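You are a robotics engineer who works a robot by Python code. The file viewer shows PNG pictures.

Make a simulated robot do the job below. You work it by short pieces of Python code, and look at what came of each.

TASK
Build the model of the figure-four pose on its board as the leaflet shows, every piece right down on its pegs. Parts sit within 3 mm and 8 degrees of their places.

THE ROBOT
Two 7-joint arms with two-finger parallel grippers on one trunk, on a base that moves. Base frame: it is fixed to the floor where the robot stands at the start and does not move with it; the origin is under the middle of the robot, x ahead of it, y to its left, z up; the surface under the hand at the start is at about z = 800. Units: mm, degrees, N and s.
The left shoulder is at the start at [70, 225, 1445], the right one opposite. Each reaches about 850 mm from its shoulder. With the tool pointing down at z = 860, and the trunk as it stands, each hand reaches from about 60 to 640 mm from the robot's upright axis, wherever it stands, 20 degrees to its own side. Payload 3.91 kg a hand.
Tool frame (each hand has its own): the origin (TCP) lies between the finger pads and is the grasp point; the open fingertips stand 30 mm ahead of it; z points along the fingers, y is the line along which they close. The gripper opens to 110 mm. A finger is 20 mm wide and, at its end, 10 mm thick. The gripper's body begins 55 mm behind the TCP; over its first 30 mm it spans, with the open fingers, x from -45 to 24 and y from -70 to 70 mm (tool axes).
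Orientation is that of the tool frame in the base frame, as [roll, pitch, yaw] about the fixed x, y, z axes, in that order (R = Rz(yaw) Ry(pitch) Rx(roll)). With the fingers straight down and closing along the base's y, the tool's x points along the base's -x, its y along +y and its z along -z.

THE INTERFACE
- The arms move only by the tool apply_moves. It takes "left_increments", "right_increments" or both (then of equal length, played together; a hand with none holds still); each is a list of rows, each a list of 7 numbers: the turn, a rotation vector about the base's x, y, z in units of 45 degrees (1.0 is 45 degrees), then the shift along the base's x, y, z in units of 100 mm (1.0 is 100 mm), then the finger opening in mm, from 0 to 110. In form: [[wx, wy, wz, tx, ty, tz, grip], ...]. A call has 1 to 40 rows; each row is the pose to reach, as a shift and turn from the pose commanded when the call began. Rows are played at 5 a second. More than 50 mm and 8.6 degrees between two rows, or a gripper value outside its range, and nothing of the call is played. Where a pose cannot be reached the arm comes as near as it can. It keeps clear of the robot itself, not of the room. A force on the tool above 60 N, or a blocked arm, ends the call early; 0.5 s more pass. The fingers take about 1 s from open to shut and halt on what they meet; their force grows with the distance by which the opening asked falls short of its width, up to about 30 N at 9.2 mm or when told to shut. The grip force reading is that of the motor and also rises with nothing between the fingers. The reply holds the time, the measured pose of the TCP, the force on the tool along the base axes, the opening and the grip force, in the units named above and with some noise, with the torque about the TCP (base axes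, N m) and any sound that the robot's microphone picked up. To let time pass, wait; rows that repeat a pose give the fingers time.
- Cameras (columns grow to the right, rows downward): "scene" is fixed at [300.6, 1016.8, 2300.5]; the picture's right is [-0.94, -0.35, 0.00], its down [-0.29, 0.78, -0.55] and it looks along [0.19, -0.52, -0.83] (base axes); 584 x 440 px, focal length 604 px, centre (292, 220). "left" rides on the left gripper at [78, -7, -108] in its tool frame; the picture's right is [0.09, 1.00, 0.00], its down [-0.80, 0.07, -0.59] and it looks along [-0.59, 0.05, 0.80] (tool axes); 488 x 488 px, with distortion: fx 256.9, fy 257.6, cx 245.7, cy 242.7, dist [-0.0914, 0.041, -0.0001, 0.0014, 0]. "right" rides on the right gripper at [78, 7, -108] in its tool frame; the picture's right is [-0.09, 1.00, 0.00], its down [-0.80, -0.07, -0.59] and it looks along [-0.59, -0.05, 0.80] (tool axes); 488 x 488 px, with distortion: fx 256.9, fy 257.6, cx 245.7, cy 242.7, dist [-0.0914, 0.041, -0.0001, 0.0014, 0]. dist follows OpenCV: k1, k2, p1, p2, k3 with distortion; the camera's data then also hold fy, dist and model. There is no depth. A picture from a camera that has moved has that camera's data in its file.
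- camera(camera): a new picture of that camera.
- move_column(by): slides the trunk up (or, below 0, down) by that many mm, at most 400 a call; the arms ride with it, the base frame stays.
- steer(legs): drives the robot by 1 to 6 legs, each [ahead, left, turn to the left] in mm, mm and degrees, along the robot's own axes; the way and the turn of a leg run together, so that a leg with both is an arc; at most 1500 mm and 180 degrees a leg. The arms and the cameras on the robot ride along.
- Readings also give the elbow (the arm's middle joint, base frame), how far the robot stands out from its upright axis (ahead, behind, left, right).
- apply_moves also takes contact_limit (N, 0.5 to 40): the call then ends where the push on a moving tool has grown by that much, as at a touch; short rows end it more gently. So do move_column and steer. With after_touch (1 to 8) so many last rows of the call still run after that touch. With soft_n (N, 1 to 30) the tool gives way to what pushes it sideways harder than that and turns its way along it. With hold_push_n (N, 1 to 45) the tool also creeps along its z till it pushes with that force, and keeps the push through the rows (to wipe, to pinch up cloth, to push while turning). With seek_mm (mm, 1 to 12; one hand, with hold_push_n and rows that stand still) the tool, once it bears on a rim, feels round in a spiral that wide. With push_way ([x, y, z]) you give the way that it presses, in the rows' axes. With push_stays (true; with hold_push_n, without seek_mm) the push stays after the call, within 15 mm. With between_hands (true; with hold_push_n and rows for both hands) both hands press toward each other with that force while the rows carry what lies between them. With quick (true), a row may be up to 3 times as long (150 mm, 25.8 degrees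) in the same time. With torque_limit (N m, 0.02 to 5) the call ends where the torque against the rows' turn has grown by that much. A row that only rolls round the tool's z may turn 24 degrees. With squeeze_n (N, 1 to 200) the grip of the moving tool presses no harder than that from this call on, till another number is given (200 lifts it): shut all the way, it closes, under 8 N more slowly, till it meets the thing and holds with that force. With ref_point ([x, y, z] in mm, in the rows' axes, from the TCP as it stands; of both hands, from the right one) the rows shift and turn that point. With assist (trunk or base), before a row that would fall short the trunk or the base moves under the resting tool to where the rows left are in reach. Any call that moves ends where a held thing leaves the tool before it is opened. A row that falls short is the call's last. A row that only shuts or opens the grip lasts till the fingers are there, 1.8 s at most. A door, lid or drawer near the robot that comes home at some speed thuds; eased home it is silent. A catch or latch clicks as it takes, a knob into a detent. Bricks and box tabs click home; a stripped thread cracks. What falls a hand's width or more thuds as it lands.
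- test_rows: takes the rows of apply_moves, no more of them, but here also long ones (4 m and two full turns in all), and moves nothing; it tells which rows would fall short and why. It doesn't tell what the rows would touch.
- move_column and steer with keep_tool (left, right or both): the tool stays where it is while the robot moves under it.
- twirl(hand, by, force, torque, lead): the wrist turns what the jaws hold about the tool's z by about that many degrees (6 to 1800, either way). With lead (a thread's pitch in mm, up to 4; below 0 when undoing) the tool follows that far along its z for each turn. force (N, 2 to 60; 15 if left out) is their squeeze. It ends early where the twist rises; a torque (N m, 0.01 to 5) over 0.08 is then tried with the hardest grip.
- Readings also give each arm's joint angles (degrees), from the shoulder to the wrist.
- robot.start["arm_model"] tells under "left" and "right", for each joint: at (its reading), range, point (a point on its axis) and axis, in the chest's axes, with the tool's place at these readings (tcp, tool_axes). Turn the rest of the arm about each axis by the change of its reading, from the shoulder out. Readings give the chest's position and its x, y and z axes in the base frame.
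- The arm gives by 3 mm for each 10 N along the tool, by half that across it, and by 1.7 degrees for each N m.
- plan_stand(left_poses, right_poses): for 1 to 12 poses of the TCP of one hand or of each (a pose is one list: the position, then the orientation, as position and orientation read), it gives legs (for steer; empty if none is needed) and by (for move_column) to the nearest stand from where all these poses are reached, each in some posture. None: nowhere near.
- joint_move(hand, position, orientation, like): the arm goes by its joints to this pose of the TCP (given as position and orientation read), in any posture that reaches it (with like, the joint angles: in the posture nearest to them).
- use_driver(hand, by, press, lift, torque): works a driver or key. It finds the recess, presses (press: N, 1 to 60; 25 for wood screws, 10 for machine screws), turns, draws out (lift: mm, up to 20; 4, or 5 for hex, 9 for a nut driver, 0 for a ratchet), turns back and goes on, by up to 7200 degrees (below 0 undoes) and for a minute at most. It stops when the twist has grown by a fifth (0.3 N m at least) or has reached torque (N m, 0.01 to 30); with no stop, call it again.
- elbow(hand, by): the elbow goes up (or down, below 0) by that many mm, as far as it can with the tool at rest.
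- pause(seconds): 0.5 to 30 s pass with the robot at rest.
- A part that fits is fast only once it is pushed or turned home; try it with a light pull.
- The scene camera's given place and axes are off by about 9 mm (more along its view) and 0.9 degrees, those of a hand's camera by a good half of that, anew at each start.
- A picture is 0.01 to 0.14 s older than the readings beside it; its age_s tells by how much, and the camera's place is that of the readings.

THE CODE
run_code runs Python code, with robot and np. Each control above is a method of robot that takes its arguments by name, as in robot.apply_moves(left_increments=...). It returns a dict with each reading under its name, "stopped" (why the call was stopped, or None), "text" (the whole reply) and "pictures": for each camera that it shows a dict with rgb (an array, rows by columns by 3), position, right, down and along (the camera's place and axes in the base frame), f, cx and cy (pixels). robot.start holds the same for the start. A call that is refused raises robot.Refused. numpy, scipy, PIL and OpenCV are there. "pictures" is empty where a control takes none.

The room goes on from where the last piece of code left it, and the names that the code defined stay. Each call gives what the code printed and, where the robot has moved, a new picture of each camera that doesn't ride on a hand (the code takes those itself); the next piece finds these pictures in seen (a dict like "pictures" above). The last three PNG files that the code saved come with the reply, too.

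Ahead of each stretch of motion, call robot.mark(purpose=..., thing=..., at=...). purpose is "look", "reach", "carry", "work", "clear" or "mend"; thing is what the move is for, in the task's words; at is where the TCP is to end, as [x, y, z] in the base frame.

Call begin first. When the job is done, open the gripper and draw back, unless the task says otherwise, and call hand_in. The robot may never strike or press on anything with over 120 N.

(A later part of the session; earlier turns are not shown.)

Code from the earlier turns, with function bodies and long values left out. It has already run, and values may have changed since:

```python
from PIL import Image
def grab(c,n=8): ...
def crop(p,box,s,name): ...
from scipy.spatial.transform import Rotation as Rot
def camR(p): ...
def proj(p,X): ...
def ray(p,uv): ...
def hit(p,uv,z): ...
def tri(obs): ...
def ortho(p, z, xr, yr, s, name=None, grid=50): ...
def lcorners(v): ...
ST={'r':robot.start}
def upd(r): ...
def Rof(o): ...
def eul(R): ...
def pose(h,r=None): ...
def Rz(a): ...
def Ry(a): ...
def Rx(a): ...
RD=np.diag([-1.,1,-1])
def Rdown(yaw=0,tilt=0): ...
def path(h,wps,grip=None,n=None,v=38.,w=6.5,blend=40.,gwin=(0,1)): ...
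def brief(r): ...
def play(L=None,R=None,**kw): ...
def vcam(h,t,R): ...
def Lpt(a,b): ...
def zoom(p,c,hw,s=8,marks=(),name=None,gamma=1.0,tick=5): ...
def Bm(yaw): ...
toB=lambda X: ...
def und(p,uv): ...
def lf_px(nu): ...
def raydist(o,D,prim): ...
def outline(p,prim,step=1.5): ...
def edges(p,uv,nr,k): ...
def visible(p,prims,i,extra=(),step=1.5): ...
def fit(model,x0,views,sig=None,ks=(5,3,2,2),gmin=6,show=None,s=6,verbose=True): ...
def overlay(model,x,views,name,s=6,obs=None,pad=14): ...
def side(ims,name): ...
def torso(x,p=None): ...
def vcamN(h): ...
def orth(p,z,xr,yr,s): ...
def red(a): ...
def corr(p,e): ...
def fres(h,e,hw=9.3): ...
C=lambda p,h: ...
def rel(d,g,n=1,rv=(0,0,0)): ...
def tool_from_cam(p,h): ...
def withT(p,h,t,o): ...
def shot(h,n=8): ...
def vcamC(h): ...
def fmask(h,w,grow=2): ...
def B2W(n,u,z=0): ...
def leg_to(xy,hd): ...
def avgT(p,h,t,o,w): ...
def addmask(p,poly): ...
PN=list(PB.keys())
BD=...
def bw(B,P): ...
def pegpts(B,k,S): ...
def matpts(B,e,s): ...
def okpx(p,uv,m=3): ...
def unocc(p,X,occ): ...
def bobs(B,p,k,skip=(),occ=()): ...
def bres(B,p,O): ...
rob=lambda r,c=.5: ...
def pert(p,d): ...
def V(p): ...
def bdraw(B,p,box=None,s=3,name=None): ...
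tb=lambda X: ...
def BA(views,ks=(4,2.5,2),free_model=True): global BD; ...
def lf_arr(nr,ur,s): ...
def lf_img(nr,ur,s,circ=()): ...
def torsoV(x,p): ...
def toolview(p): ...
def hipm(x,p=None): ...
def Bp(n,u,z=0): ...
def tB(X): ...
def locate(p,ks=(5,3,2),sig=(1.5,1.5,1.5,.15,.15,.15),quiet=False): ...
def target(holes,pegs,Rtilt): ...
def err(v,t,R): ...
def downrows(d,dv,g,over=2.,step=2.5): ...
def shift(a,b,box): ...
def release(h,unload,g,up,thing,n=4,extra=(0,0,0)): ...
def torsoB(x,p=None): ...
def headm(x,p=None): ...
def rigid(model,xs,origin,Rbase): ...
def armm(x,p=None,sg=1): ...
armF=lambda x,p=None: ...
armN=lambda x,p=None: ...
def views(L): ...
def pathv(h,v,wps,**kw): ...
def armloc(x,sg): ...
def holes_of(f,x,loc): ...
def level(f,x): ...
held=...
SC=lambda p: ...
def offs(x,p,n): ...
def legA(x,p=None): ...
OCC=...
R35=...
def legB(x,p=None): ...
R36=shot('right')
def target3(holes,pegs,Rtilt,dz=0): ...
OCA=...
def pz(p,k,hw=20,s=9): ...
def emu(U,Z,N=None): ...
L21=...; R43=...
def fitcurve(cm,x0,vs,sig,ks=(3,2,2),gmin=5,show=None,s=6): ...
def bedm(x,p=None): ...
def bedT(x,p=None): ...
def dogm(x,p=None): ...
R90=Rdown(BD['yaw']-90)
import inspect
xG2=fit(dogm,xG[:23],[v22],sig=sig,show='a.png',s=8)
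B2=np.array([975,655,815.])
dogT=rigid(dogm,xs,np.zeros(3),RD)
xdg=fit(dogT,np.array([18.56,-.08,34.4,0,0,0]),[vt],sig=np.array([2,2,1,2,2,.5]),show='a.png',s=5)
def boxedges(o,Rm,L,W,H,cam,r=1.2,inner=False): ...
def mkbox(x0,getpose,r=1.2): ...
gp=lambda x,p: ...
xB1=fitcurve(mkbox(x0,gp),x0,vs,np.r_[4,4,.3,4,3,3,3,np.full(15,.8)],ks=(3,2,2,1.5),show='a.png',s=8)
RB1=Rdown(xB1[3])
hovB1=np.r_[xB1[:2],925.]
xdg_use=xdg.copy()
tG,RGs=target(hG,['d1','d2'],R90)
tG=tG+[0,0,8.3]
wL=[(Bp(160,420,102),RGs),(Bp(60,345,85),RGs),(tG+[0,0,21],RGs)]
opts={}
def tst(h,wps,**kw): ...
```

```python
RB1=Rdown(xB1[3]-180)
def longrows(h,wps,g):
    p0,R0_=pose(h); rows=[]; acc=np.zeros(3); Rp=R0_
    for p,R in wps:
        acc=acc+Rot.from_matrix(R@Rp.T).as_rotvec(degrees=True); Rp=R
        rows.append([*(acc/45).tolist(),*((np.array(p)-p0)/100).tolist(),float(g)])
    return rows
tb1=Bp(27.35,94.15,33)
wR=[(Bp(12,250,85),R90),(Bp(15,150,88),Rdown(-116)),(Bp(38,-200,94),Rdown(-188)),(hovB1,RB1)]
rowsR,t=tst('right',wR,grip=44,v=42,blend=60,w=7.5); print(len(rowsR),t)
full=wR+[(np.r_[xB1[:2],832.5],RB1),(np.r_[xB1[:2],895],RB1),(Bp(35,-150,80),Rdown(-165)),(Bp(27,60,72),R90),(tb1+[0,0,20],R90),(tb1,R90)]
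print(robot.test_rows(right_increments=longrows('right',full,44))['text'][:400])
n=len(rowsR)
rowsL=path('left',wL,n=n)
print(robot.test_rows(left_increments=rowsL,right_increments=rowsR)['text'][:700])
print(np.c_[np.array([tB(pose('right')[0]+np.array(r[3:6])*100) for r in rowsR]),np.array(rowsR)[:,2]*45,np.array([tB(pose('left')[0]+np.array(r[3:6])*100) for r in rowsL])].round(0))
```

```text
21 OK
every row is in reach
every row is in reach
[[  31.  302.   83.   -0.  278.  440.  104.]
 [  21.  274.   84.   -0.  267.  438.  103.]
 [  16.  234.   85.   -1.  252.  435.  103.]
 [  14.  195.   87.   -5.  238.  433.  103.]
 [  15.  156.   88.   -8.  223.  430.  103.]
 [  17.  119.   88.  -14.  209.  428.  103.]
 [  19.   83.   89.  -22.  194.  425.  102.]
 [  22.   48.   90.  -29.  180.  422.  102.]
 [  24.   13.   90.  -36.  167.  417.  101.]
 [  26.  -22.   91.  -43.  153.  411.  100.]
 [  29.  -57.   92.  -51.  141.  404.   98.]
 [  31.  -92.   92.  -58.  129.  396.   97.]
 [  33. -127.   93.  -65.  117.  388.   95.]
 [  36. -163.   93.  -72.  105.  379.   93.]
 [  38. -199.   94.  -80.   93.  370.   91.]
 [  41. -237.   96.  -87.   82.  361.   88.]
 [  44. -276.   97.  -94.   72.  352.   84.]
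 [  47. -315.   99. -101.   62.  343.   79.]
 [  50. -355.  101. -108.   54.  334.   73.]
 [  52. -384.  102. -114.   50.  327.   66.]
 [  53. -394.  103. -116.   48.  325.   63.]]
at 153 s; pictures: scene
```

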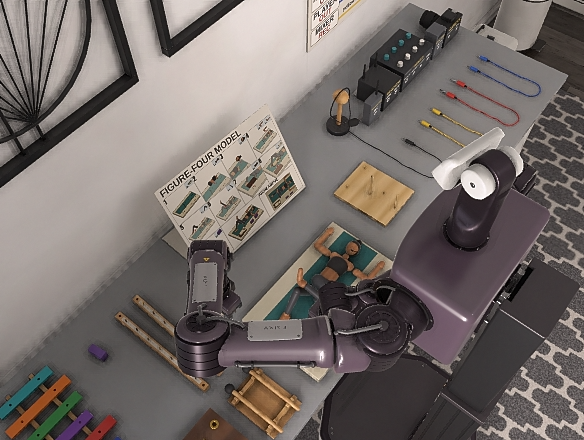

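```python
wR=[(Bp(6,255,85),R90),(Bp(12,150,88),Rdown(-116)),(Bp(38,-200,94),Rdown(-188)),(hovB1,RB1)]
rowsR=path('right',wR,grip=44,v=42,blend=50,w=7.5,gwin=(0,.2)); n=len(rowsR)
rowsL=path('left',wL,n=n)
t=robot.test_rows(left_increments=rowsL,right_increments=rowsR)['text']; print(t[:300])
assert 'every row' in t
robot.mark(purpose='carry',thing='dog',at=[float(x) for x in tG+[0,0,21]])
play(rowsL,rowsR)
R55=shot('right'); L26=shot('left')
Image.fromarray(np.hstack([L26['rgb'],R55['rgb']])).resize((1952,976),Image.LANCZOS).save('b.png')
```

```text
every row is in reach
left [438.5, 442.8, 886.5] [-180.0, 0.2, 71.9] F [-0.8, 0.2, -0.7] T [0.01, -0.03, -0.01] w 34.4 21.6 q [81.5, 37.4, -124.1, 129.7, -61.8, -29.6, 87.6]
right [220.0, -240.3, 923.8] [-179.8, -0.3, -43.8] F [-0.2, -0.3, 1.2] T [-0.01, 0.03, 0.0] w 44.3 0.0 q [-7.8, 17.9, 43.5, 97.8, 53.8, -113.2, 110.2]
t 158.2 base [162.8, 392.4, -19.0] chest [164.7, 390.2, 1315.8] stopped: None
  | left joints allow a turn about the tool's z of: [270.0, -90.0]
  | right joints allow a turn about the tool's z of: [60.0, -100.0]
shot right [ 219.8 -240.7  924.2] [-179.89   -0.25  -43.83] diff [-0.4 -0.7  0.8]
shot left [438.1 442.5 886.9] [-179.93    0.23   71.92] diff [-0.8 -0.5  0.7]
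at 158 s; pictures: scene, b.png
```

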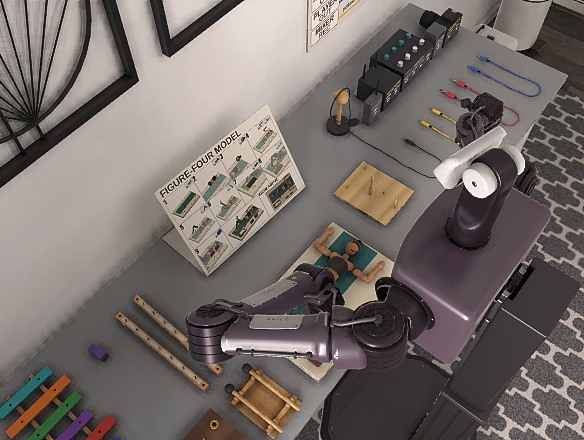

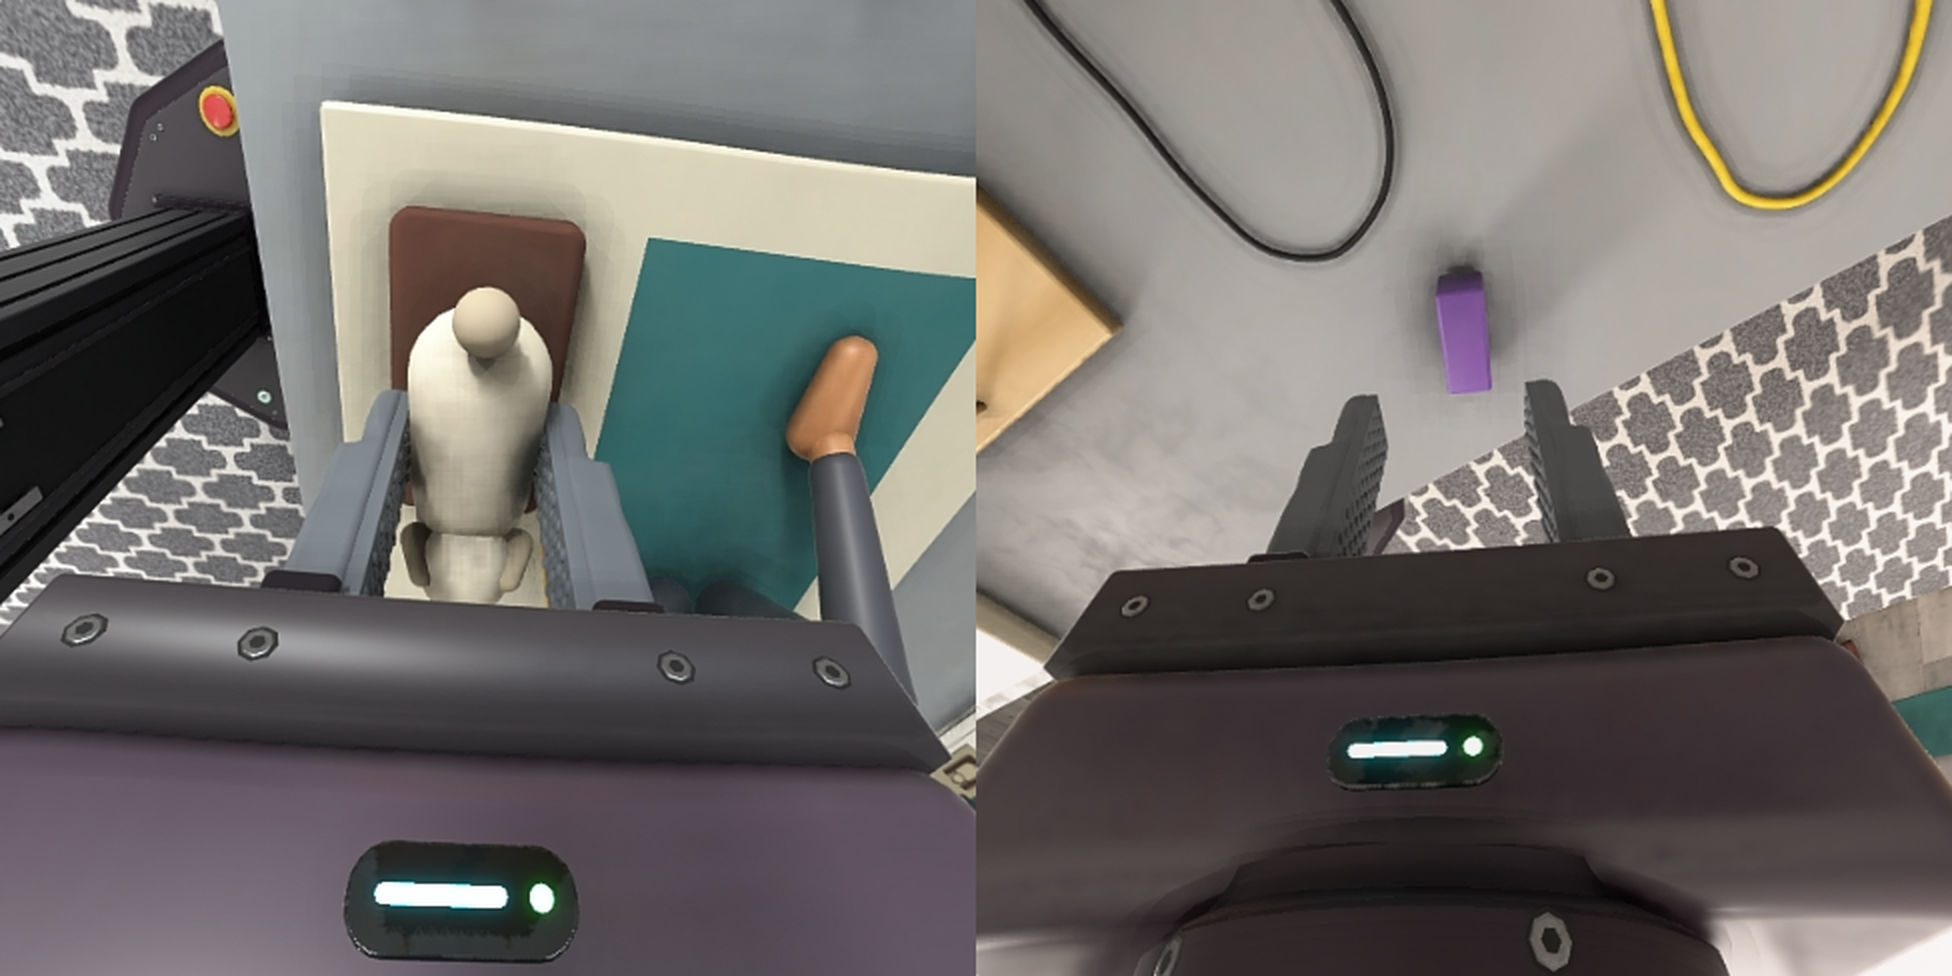

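```python
vt=toolview(L26); vt.pop('i',None)
xdg=fit(dogT,xdg,[vt],sig=np.array([2,2,1,2,2,.5]))
L26['occ']=OCC+OCA+held(dogT,xdg,L26); L26['skip']=tuple(PN)
v=locate(L26); d,dv=err(v,tG,RGs)
im=bdraw(BD,v,box=((290,170),(198,150)),s=3.5,name='a.png')
# leaflet's finished picture, in board coordinates, against my dog model at the planned place
```

```text
x [19.27, -0.11, 32.8, 0.03, 0.4, -0.05] rms 0.21 n 114
locate d [ 1.17 -0.28 -0.35  0.    0.02  0.06] sd [0.17 0.25 0.57 0.13 0.14 0.09] mad 0.06 [0, 1, 3]
to go (world) [ -0.42   0.98 -21.88] board [ -0.71   0.8  -21.88] turn [ 0.19 -0.16 -0.14]
at 158 s; pictures: a.png
```

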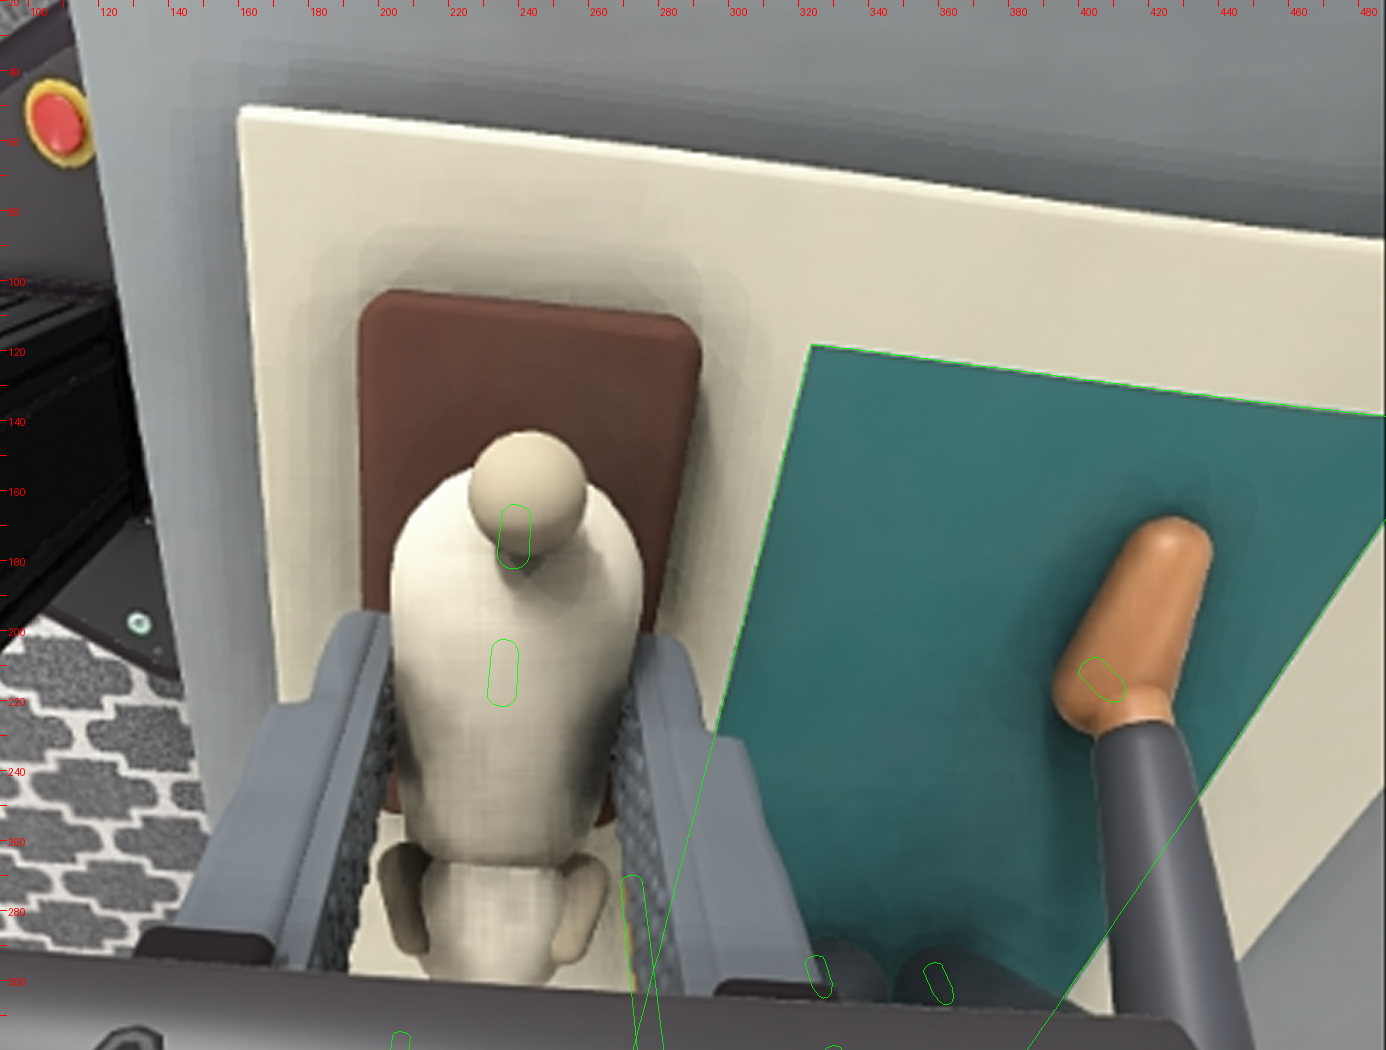

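```python
u0=338.0+5.9
circ_=[(48.35,u0,18.27),(48.35,u0-31.58,17.43),(48.35,u0-53.27,14.18),(48.35,u0+21.2,6.83)]+[(48.35+s*11,u0-65.4,5.) for s in(-1,1)]
im=lf_img((5,95),(255,395),9,circ_); im.save('a.png')
```

```text
at 158 s; pictures: a.png
```

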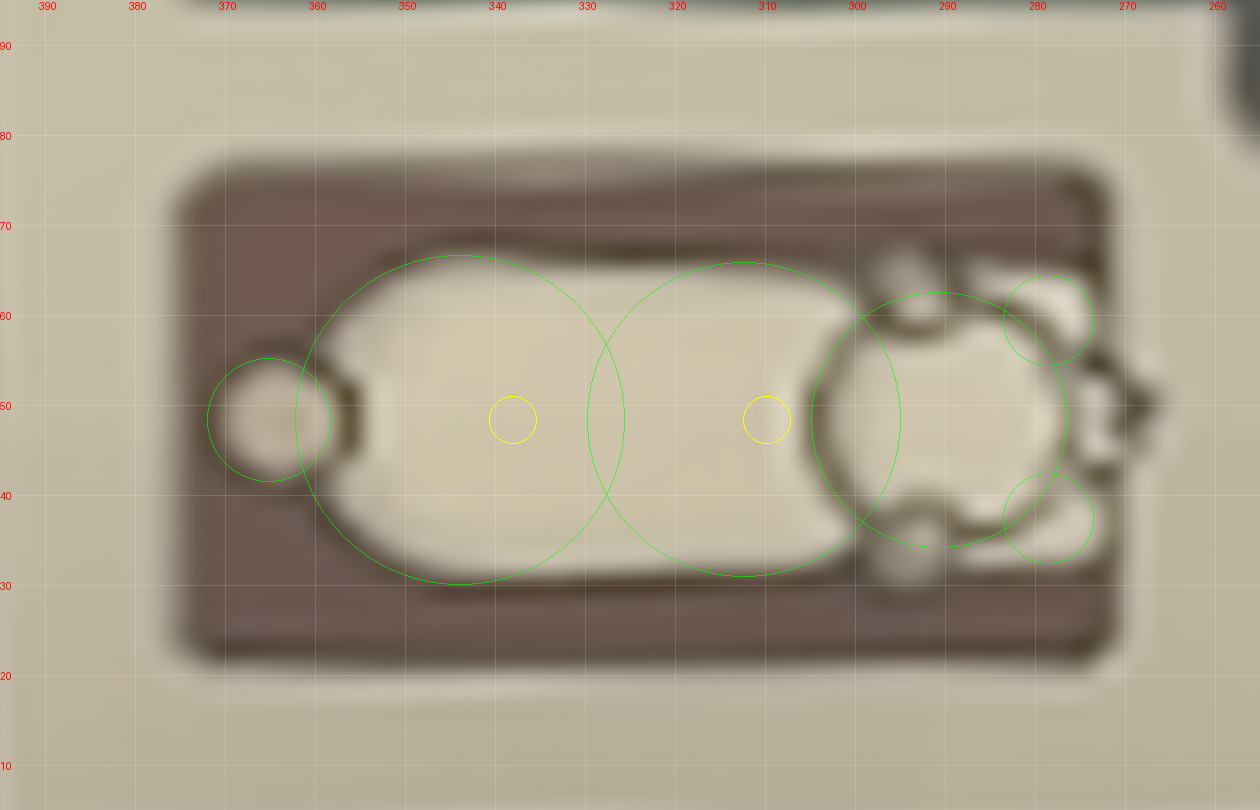

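```python
robot.mark(purpose='carry',thing='dog',at=[float(x) for x in tG])
r=play(downrows(d,dv,0,over=2.,step=2.5),None,contact_limit=5)
L27=shot('left'); L27['occ']=OCC+OCA+held(dogT,xdg,L27); L27['skip']=tuple(PN); v=locate(L27); d,dv=err(v,tG,RGs)
vt=toolview(L27); vt.pop('i',None); _=fit(dogT,xdg_use,[vt],sig=np.array([2,2,.3,2,2,.5]))
vt=toolview(L26); vt.pop('i',None); _=fit(dogT,xdg_use,[vt],sig=np.array([2,2,.3,2,2,.5]))
zoom(v,(240,200),(110,110),4.5,gamma=.8,name='b.png')
```

```text
left [438.1, 443.6, 867.9] [179.7, -0.4, 72.0] F [0.8, 0.6, -1.0] T [0.05, -0.01, -0.02] w 34.4 21.8 q [80.2, 35.8, -126.5, 127.2, -59.0, -31.3, 86.2]
right [220.2, -240.5, 923.5] [-179.8, -0.2, -43.7] F [0.0, -0.3, -0.5] T [0.01, 0.02, 0.03] w 44.3 0.1 q [-7.9, 18.1, 43.5, 98.0, 53.8, -113.5, 110.4]
t 160.6 base [162.8, 392.4, -19.0] chest [166.2, 390.4, 1314.7] stopped: stopped in row 10 (left hand): the force on the tool changed by as much as was asked; the commanded pose now lies on the row's line, as far along as the tool got
  | left joints allow a turn about the tool's z of: [270.0, -90.0]
  | stopped in row 10 (left hand): the force on the tool changed by as much as was asked; the commanded pose now lies on the row's line, as far along as the tool got
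shot left [437.5 444.1 868. ] [179.71  -0.35  71.98] diff [-1.2  0.9  0.1]
locate d [ 1.31 -0.75 -0.66  0.01  0.03  0.02] sd [0.16 0.24 0.58 0.15 0.14 0.1 ] mad 0.07 [0, 1, 3]
to go (world) [ 0.03 -0.07 -2.67] board [ 0.05 -0.06 -2.67] turn [-0.25  0.35 -0.16]
x [18.98, -0.1, 33.74, -0.06, 0.04, -0.02] rms 0.24 n 116
x [19.05, -0.09, 33.72, 0.03, 0.41, -0.03] rms 0.24 n 115
at 161 s; pictures: scene, b.png
```

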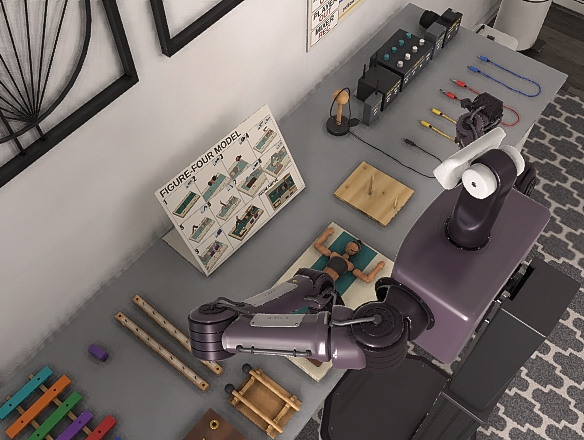

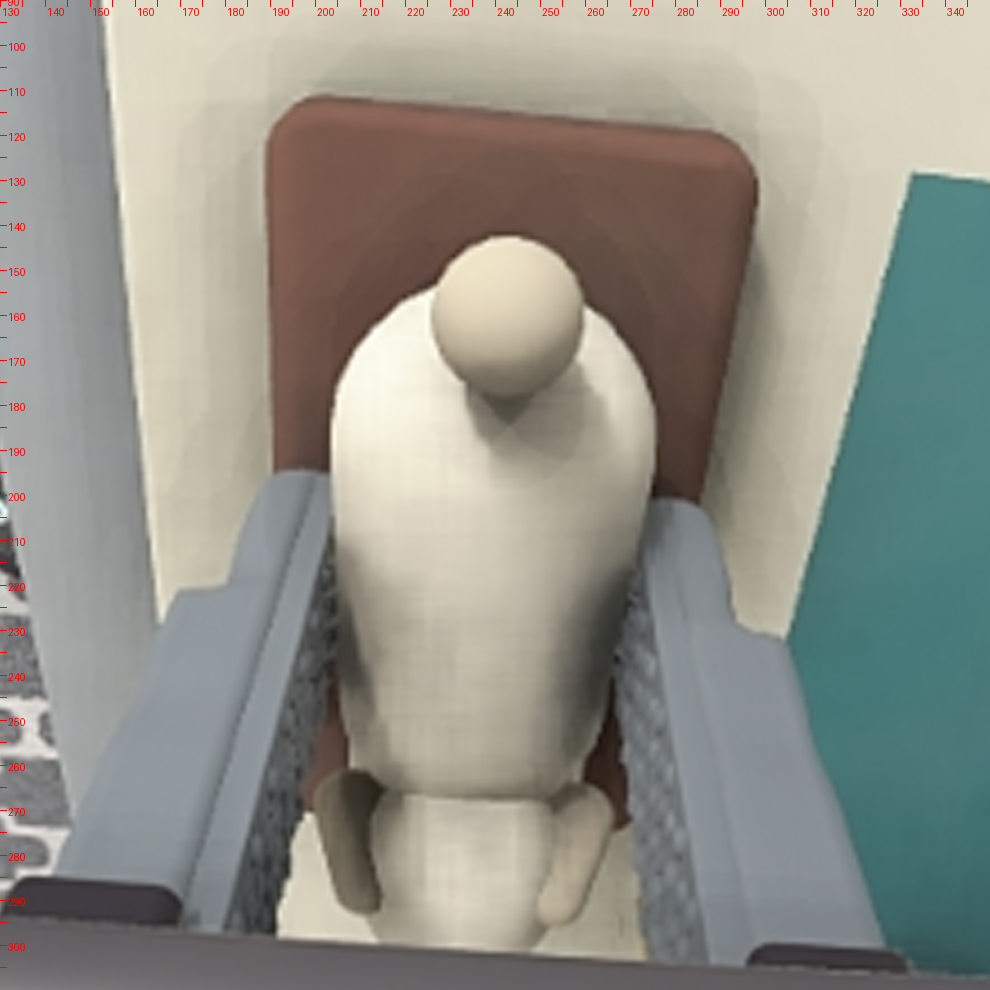

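```python
robot.mark(purpose='work',thing='dog',at=[float(x) for x in tG])
r=play(rel((0,0,-4.5),0,2)+[rel((0,0,-4.5),0,1)[0]]*2,None,contact_limit=14)
L28=shot('left'); L28['occ']=OCC+OCA+held(dogT,xdg,L28); L28['skip']=tuple(PN); v=locate(L28); d,dv=err(v,tG,RGs)
vt=toolview(L28); vt.pop('i',None); _=fit(dogT,xdg_use,[vt],sig=np.array([2,2,.3,2,2,.5]))
zoom(v,(240,200),(110,110),4.5,gamma=.8,name='b.png')
```

```text
left [437.0, 443.1, 867.5] [179.7, -0.5, 71.9] F [0.4, -0.9, -0.8] T [0.01, 0.02, 0.0] w 34.4 21.2 q [80.0, 35.5, -126.2, 127.1, -59.4, -31.3, 86.5]
right [220.1, -240.5, 923.6] [-179.8, -0.2, -43.7] F [-0.1, 0.1, 0.3] T [0.02, -0.01, -0.05] w 44.3 0.0 q [-7.9, 18.1, 43.5, 98.0, 53.8, -113.5, 110.4]
t 161.8 base [162.8, 392.4, -19.0] chest [166.2, 390.4, 1314.6] stopped: stopped in row 4 (left hand): the force on the tool changed by as much as was asked; the commanded pose now lies on the row's line, as far along as the tool got
  | left joints allow a turn about the tool's z of: [270.0, -90.0]
  | stopped in row 4 (left hand): the force on the tool changed by as much as was asked; the commanded pose now lies on the row's line, as far along as the tool got
shot left [437.2 443.1 867.8] [179.68  -0.49  71.9 ] diff [0.3 0.  0.7]
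locate d [ 1.82 -0.34 -0.54  0.01  0.03  0.03] sd [0.16 0.24 0.58 0.15 0.14 0.1 ] mad 0.08 [0, 1, 3]
to go (world) [-0.16  0.46 -2.66] board [-0.29  0.38 -2.66] turn [-0.37  0.43 -0.09]
x [18.97, -0.07, 33.74, -0.36, -0.0, -0.07] rms 0.25 n 115
at 162 s; pictures: scene, b.png
```

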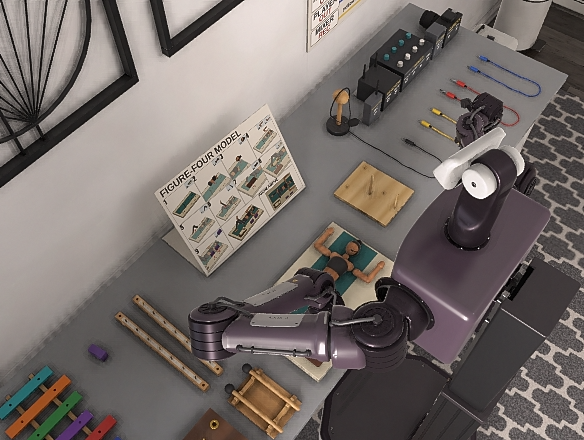

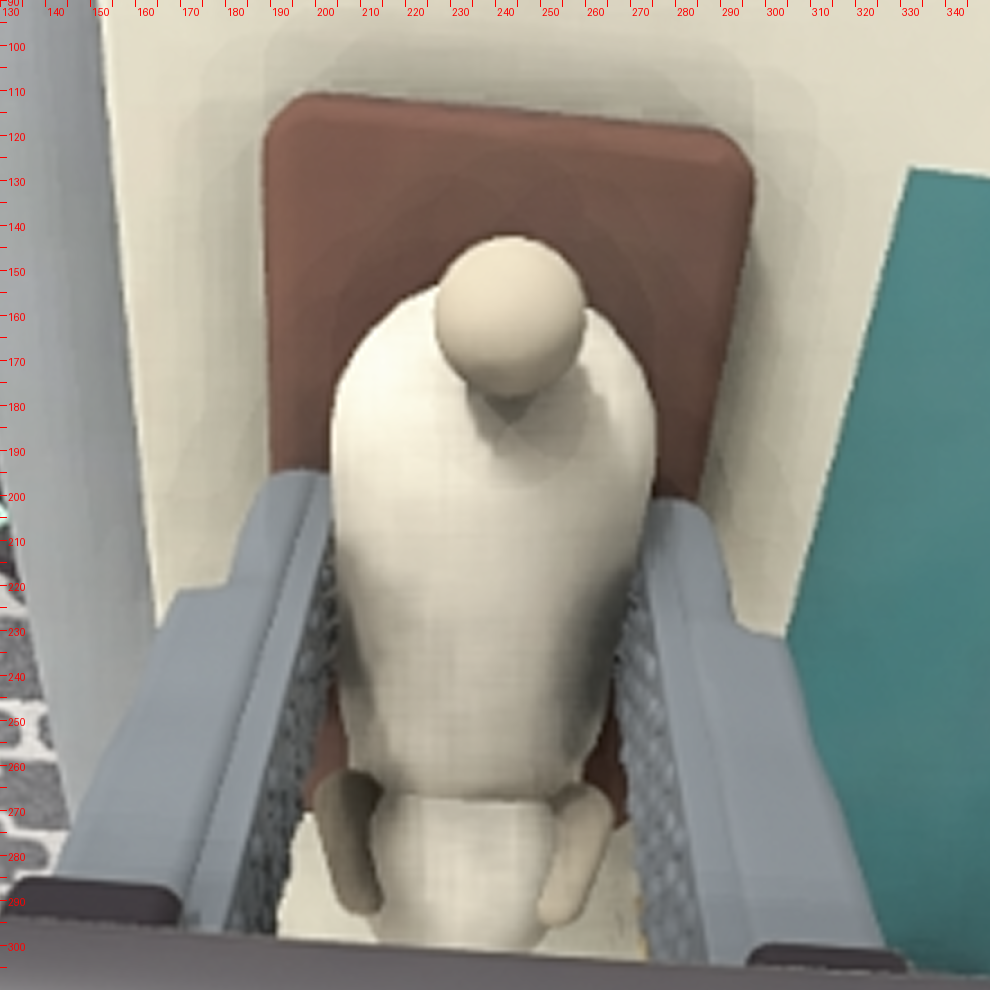

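```python
r=release('left',0,54,60,'dog')
L29=shot('left'); L29['skip']=tuple(PN)
xq=xG2.copy(); xq[:3]=Bp(48.35,343.9,9.5); xq[3]=BD['yaw']-90
pr,ex=dogm(xq); L29['occ']=OCC+OCA+[(a,ra+2,b,rb+2) for a,ra,b,rb in pr]
v=locate(L29); v.pop('i',None)
xq2=fit(dogm,xq,[v],sig=np.r_[3,3,3,3,np.full(19,.01)],show='a.png',s=6); print('dog in board',tB(xq2[:3]),xq2[3]-BD['yaw'])
sc=grab('scene',12); s_=SC(sc); uv=proj(s_,B2); print(uv)
zoom(s_,uv,(25,25),16,gamma=.7,name='b.png')
```

```text
left [439.3, 444.3, 926.7] [179.7, -0.7, 71.9] F [0.6, 0.5, 0.2] T [0.02, -0.03, -0.01] w 54.4 0.1 q [87.1, 37.7, -120.7, 136.0, -68.5, -24.7, 95.2]
right [220.0, -240.5, 923.5] [-179.8, -0.2, -43.8] F [-0.5, -0.2, -0.1] T [0.0, 0.02, 0.02] w 44.3 0.0 q [-7.9, 18.1, 43.5, 98.0, 53.8, -113.5, 110.4]
t 163.7 base [162.8, 392.4, -19.0] chest [166.0, 390.5, 1314.7] stopped: None
  | left joints allow a turn about the tool's z of: [270.0, -80.0]
shot left [438.9 443.4 926.9] [179.76  -0.65  71.89] diff [-0.8 -1.8  0.4]
locate d [ 0.38 -0.29  0.17 -0.04 -0.    0.04] sd [0.25 0.3  0.58 0.14 0.14 0.07] mad 0.07 [0, 1, 3]
x [444.84, 460.99, 834.87, -108.0, 11.42, 18.28, 31.58, 17.43, 11.75, 53.27, 25.01, 14.18, -17.09, 21.92, 4.74, -21.21, 30.36, 6.83, 39.17, 65.4, 10.98, 2.55, 6.04] rms 0.21 n 176
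dog in board [ 48.59043236 343.63577621  12.42979661] -89.77504804465168
[ 98.87247974 349.40435287]
at 164 s; pictures: scene, a.png, b.png
```

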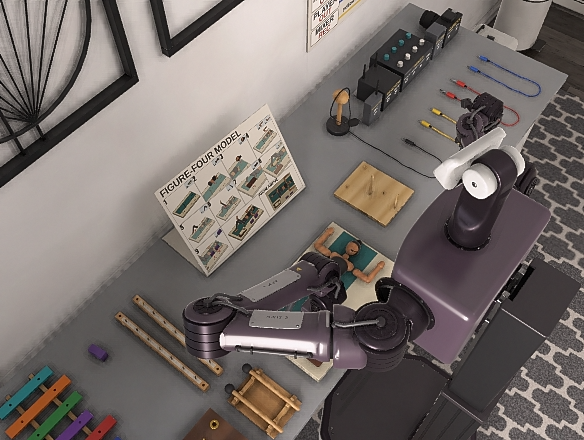

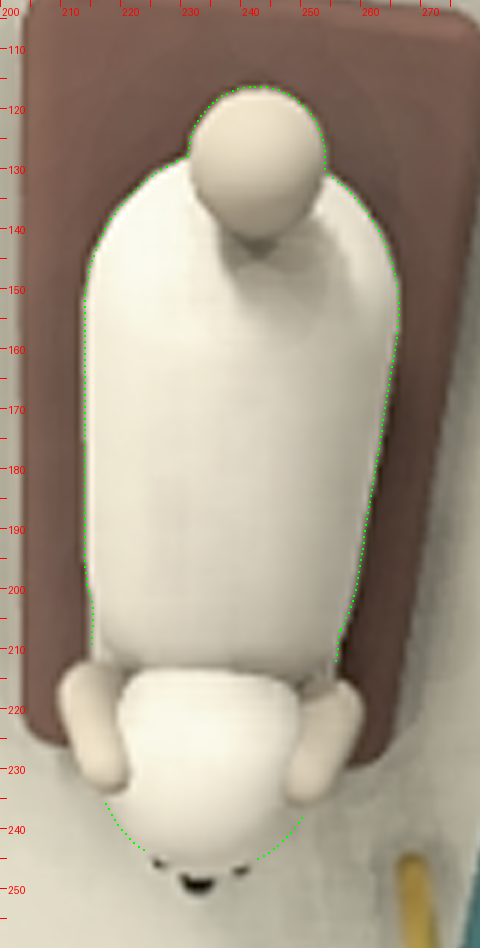

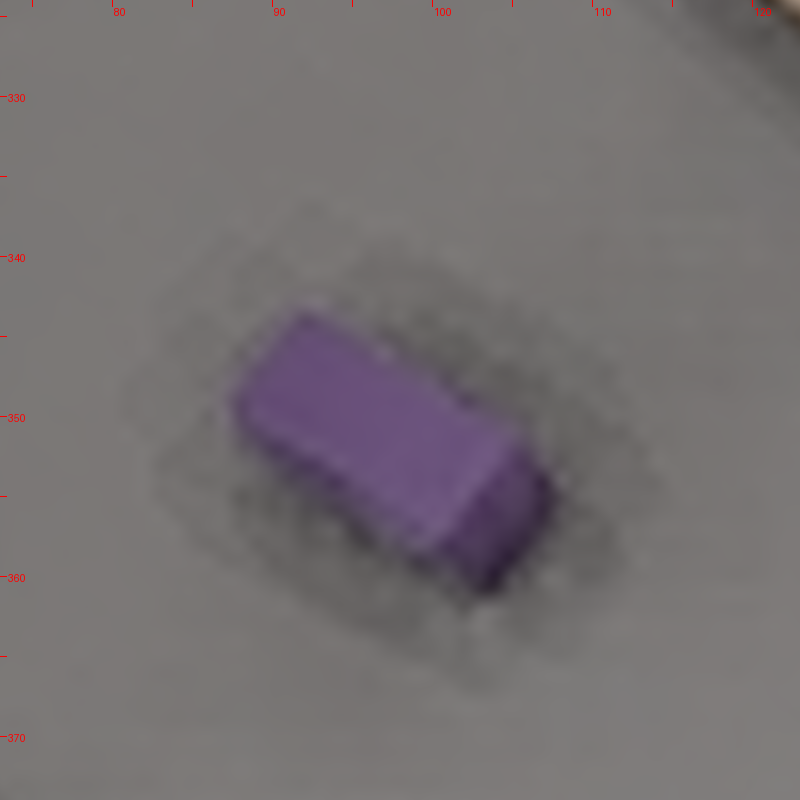

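```python
v=V(R55); v.pop('i',None)
vs=[V(R35),V(R36),V(R43),V(L21),V(R55)]
for i,q in enumerate(vs): q['i']=i
x0=xB1.copy(); x0[-3:]=0
xB1b=fitcurve(mkbox(x0,gp),x0,vs,np.r_[4,4,.3,4,3,3,3,np.full(12,1.),.05,.05,.05],ks=(3,2,2,1.5),show='a.png',s=8)
print('block1 in tool',(xB1b[:3]-v['t'])@v['R'],eul(v['R']))
s2=dict(s_); s2['mask']=np.zeros(s2['rgb'].shape[:2],bool) if 'mask' not in s2 else s2['mask']
top=hit(s_,np.array([[92.3,343.2],[105.3,351.8],[100.2,358.3],[87.2,349.3]]),829.)
print(top.round(1),np.linalg.norm(np.diff(top[[0,1,2,3,0]],axis=0),axis=1).round(1))
c2=top.mean(0); ax=(top[0]+top[3])-(top[1]+top[2]); hd2=np.degrees(np.arctan2(ax[1],ax[0])); print(c2,hd2,tB(c2))
pB2=np.r_[c2[:2],832.5]; tb2=Bp(27.4,168.95,34)
for yaw in (hd2,hd2-180):
  for tilt in (0,):
    o=eul(Rdown(yaw))
    r=robot.plan_stand(left_poses=[[*map(float,pB2),*map(float,o)],[*map(float,pB2+[0,0,70]),*map(float,o)]]); print(yaw,r['text'])
    r=robot.plan_stand(left_poses=[[*map(float,pB2),*map(float,o)],[*map(float,pB2+[0,0,70]),*map(float,o)],[*map(float,tb2),*map(float,eul(R90))],[*map(float,tb2+[0,0,60]),*map(float,eul(R90))]]); print('both',r['text'])
```

```text
x [216.34, -241.74, 799.65, -43.32, 45.08, 19.8, 28.93, 1.27, -1.35, -0.65, 1.18, 0.22, -1.64, 0.98, 0.15, -1.26, 0.07, -0.13, 0.09, -0.01, 0.0, 0.0] rms 0.19 n 419
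block1 in tool [ -2.29942445   3.39344894 124.55209505] [-179.89195702   -0.24905257  -43.82821561]
[[993.4 649.9 829. ]
 [950.  658.2 829. ]
 [953.2 677.9 829. ]
 [996.9 668.9 829. ]] [44.1 20.  44.6 19.4]
[973.36731098 663.72600386 829.        ] -11.224335753334483 [487.21692972 701.47952164   6.55923858]
-11.224335753334483 legs: [[150.0, 150.0, 0.0]]
by: -100.0
both legs: [[75.0, 225.0, 0.0], [0.0, 0.0, -30.0]]
by: 0.0
-191.2243357533345 legs: [[150.0, 150.0, 0.0]]
by: -100.0
both legs: [[75.0, 225.0, 0.0], [0.0, 0.0, -30.0]]
by: 0.0
at 164 s; pictures: scene, a.png
```

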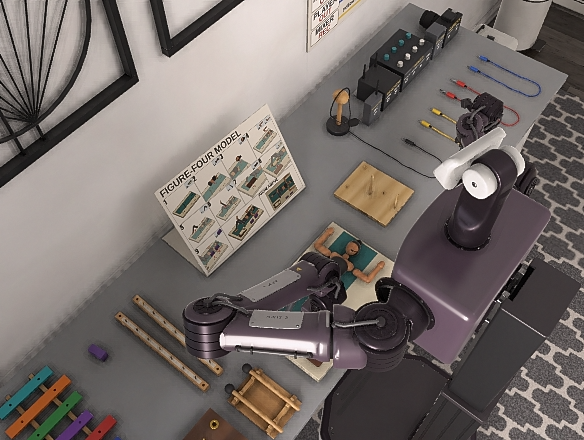

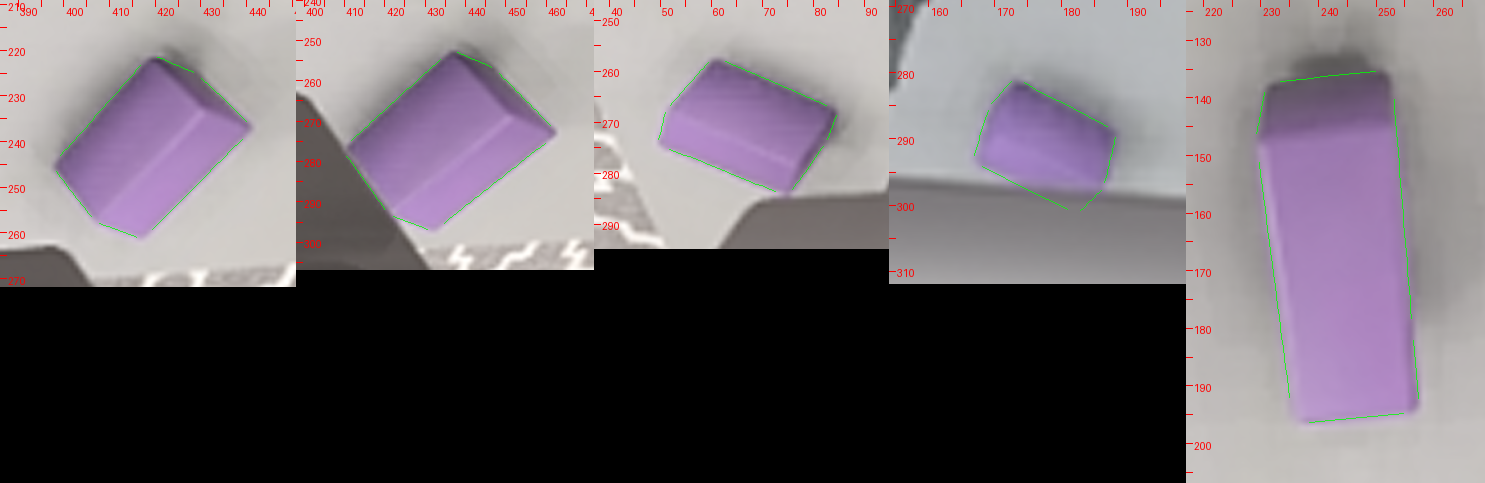

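```python
RB1=Rdown(xB1b[3]-180); gB1=np.r_[xB1b[:2],837.5]
rows=pathv('right',V(R55),[(gB1+[0,0,40],RB1),(gB1,RB1)],grip=40,n=6)
t=robot.test_rows(right_increments=rows)['text']; print(t[:200]); assert 'every row' in t
robot.mark(purpose='reach',thing='block',at=[float(x) for x in gB1])
play(None,rows)
R56=shot('right'); v=V(R56); v.pop('i',None)
x0=xB1b[:7].copy()
xb=fitcurve(mkbox(x0,gp),x0,[v],np.r_[3,3,.5,3,.1,.1,.1],ks=(5,3,2,1.5),show='a.png',s=6)
print('block1 in tool',(xb[:3]-v['t'])@v['R'],eul(v['R']))
```

```text
every row is in reach
left [439.4, 444.4, 926.6] [179.8, -0.7, 71.9] F [0.0, 0.1, 0.4] T [0.02, -0.01, 0.02] w 54.4 0.1 q [87.1, 37.6, -120.7, 136.0, -68.5, -24.8, 95.2]
right [216.3, -241.6, 836.5] [179.8, -0.1, -43.4] F [0.9, -0.1, -0.6] T [-0.02, -0.01, 0.03] w 44.3 0.0 q [1.4, 9.2, 50.1, 85.8, 53.4, -95.8, 100.7]
t 165.9 base [162.8, 392.4, -19.0] chest [166.3, 390.6, 1314.8] stopped: None
  | right joints allow a turn about the tool's z of: [90.0, -150.0]
shot right [ 216.5 -241.8  837. ] [ 1.797e+02 -4.000e-02 -4.342e+01] diff [ 0.4 -0.3  1. ]
x [216.6, -242.59, 799.65, -43.61, 45.08, 19.76, 28.94] rms 0.23 n 105
block1 in tool [ 0.60061652  0.35272918 37.33783334] [ 1.79701458e+02 -4.33744294e-02 -4.34211227e+01]
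at 166 s; pictures: scene, a.png
```

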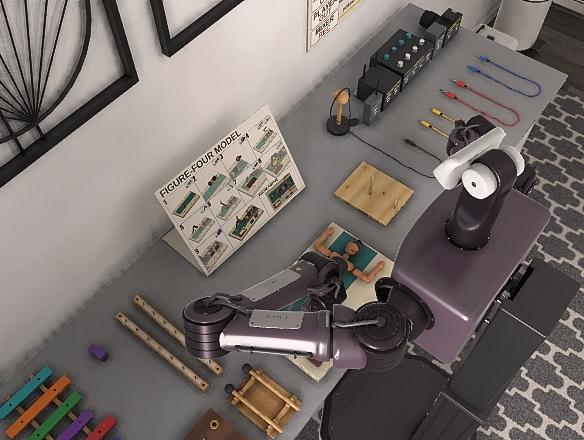

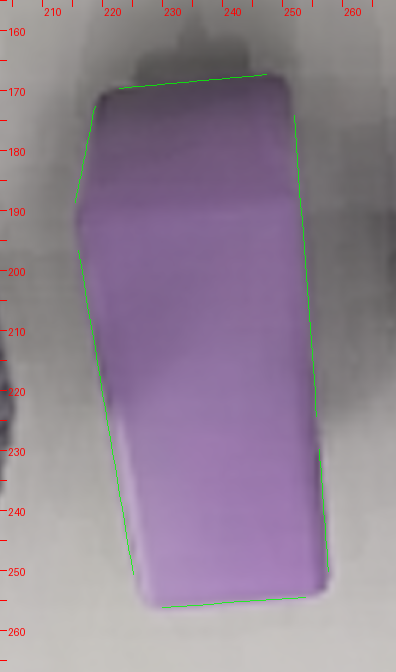

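```python
play(None,rel((0,0,0),0,1)*2,squeeze_n=24)
R57=shot('right'); v=V(R57)
gpT=lambda x,p:(np.array(x[:3]),RD@Rz(x[3])@Ry(x[4])@Rx(x[5]),45.05,19.8,28.95)
def blockT(p,x0,show=None,sig=(2,2,.5,2,.5,.3)):
    vt=toolview(p); vt.pop('i',None)
    return fitcurve(mkbox(x0,gpT),x0,[vt],np.array(sig),ks=(3,2,1.5),show=show,s=6)
xk=blockT(R57,np.array([.6,0,v['t'][2]-800,0,0,0]),'a.png')
hK=[xk[:3]+RD@Rz(xk[3])@np.array([s*11.95,0,0]) for s in(1,-1)]
tK,RK=target(hK,['b1a','b1b'],R90); print(hK,tB(tK),eul(RK))
p0,_=pose('right')
wR=[(p0+[0,0,55],None),(Bp(36,-180,88),Rdown(-168)),(Bp(27,50,80),RK),(tK+[0,0,21],RK)]
rowsR,t=tst('right',wR,v=38,blend=45,w=7); print(len(rowsR),t)
print(np.c_[np.array([tB(p0+np.array(r[3:6])*100) for r in rowsR]),np.array(rowsR)[:,2]*45].round(0))
```

```text
left [439.4, 444.4, 926.6] [179.7, -0.7, 71.9] F [-0.3, -0.6, -0.6] T [-0.02, -0.03, 0.02] w 54.4 0.1 q [87.1, 37.6, -120.7, 136.0, -68.5, -24.8, 95.2]
right [216.6, -242.4, 836.8] [-179.9, 0.0, -43.4] F [-0.1, 0.1, 0.9] T [-0.02, -0.03, -0.03] w 19.5 21.8 q [1.6, 9.3, 50.4, 85.5, 53.3, -96.0, 100.5]
t 167.0 base [162.8, 392.4, -19.0] chest [166.2, 390.7, 1314.8] stopped: None
  | right joints allow a turn about the tool's z of: [90.0, -150.0]
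shot right [ 216.1 -242.   836.5] [-1.799e+02 -1.000e-02 -4.337e+01] diff [-1.   0.7 -0.6]
x [0.87, 0.3, 36.67, -0.65, 0.05, -0.1] rms 0.23 n 50
[array([-11.08301045,   0.16798859,  36.66708583]), array([12.81545552,  0.43877337, 36.66708583])] [27.01284515 93.30562243 36.66708583] [-180.            0.           72.15892824]
22 OK
[[  52. -396.   23.    0.]
 [  52. -394.   48.    0.]
 [  51. -379.   66.    3.]
 [  49. -357.   73.   10.]
 [  47. -330.   75.   17.]
 [  45. -304.   77.   24.]
 [  43. -278.   80.   30.]
 [  41. -252.   82.   37.]
 [  39. -225.   84.   44.]
 [  37. -199.   86.   50.]
 [  36. -173.   87.   57.]
 [  35. -147.   87.   64.]
 [  34. -122.   86.   71.]
 [  33.  -96.   85.   77.]
 [  32.  -70.   84.   84.]
 [  31.  -44.   83.   91.]
 [  30.  -19.   82.   98.]
 [  29.    7.   81.  104.]
 [  28.   33.   79.  111.]
 [  27.   62.   72.  116.]
 [  27.   85.   62.  116.]
 [  27.   93.   58.  116.]]
at 167 s; pictures: scene, a.png
```

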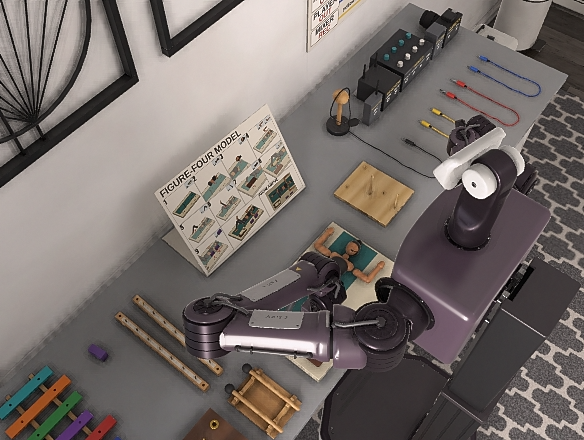

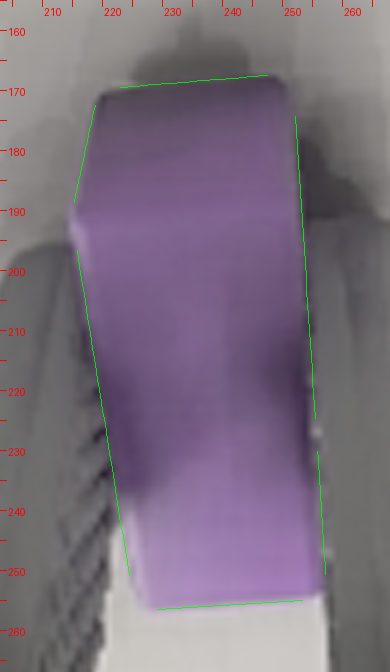

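```python
robot.mark(purpose='carry',thing='block',at=[float(x) for x in tK+[0,0,21]])
play(None,rowsR)
R58=shot('right')
xk=blockT(R58,np.array([.87,0.1,36.7,0,0,0]),'b.png',sig=(2,1,.3,.3,.5,.3))
def heldbox(p,xk):
    v=V(p); return [(v['t']+v['R']@np.array([xk[0]-14,xk[1],z]),13,v['t']+v['R']@np.array([xk[0]+14,xk[1],z]),13) for z in(xk[2]-6,xk[2]-14,xk[2]-22)]
pr,ex=dogm(xq2); OCD=[(a,ra+2,b,rb+2) for a,ra,b,rb in pr+ex]
R58['occ']=OCC+OCA+OCD+heldbox(R58,xk); R58['skip']=tuple(k for k in PN if not k.startswith('b2'))
print(PN)
v=locate(R58)
hK=[xk[:3]+RD@Rz(xk[3])@np.array([s*11.95,0,0]) for s in(1,-1)]
tK,RK=target(hK,['b1a','b1b'],R90); d,dv=err(v,tK,RK)
im=bdraw(BD,v,box=((290,150),(198,150)),s=3.5,name='a.png')
```

```text
left [437.7, 445.7, 927.5] [179.7, -0.7, 71.9] F [-0.5, 0.4, -0.3] T [0.0, 0.02, 0.0] w 54.4 0.1 q [87.1, 37.6, -120.7, 136.0, -68.5, -24.8, 95.2]
right [344.7, 231.2, 880.8] [179.8, 0.0, 72.3] F [0.8, 0.4, -0.1] T [0.05, 0.0, 0.02] w 19.5 21.7 q [-24.3, 26.9, -42.3, 130.6, 16.0, -95.0, 121.5]
t 171.9 base [162.8, 392.4, -19.0] chest [165.4, 391.6, 1314.6] stopped: None
  | right joints allow a turn about the tool's z of: [70.0, -120.0]
shot right [345.2 231.1 881.2] [179.79   0.    72.34] diff [ 1.  -0.2  0.8]
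x [0.78, 0.33, 36.77, -0.04, 0.03, -0.06] rms 0.19 n 50
['tH', 'tS', 'h1', 'h2', 'aNs', 'aNh', 'aFs', 'lAh', 'lAf', 'lBh', 'd1', 'd2', 'b1a', 'b1b', 'b2a', 'b2b', 'post', 'aFh']
locate d [ 0.91  0.67  0.11 -0.11 -0.03  0.04] sd [0.13 0.13 0.34 0.1  0.12 0.06] mad 0.13 [0, 1, 2, 'b2a', 'b2b']
to go (world) [ -0.06  -1.73 -22.09] board [  0.49  -1.66 -22.09] turn [ 0.18  0.22 -0.83]
at 172 s; pictures: scene, b.png, a.png
```

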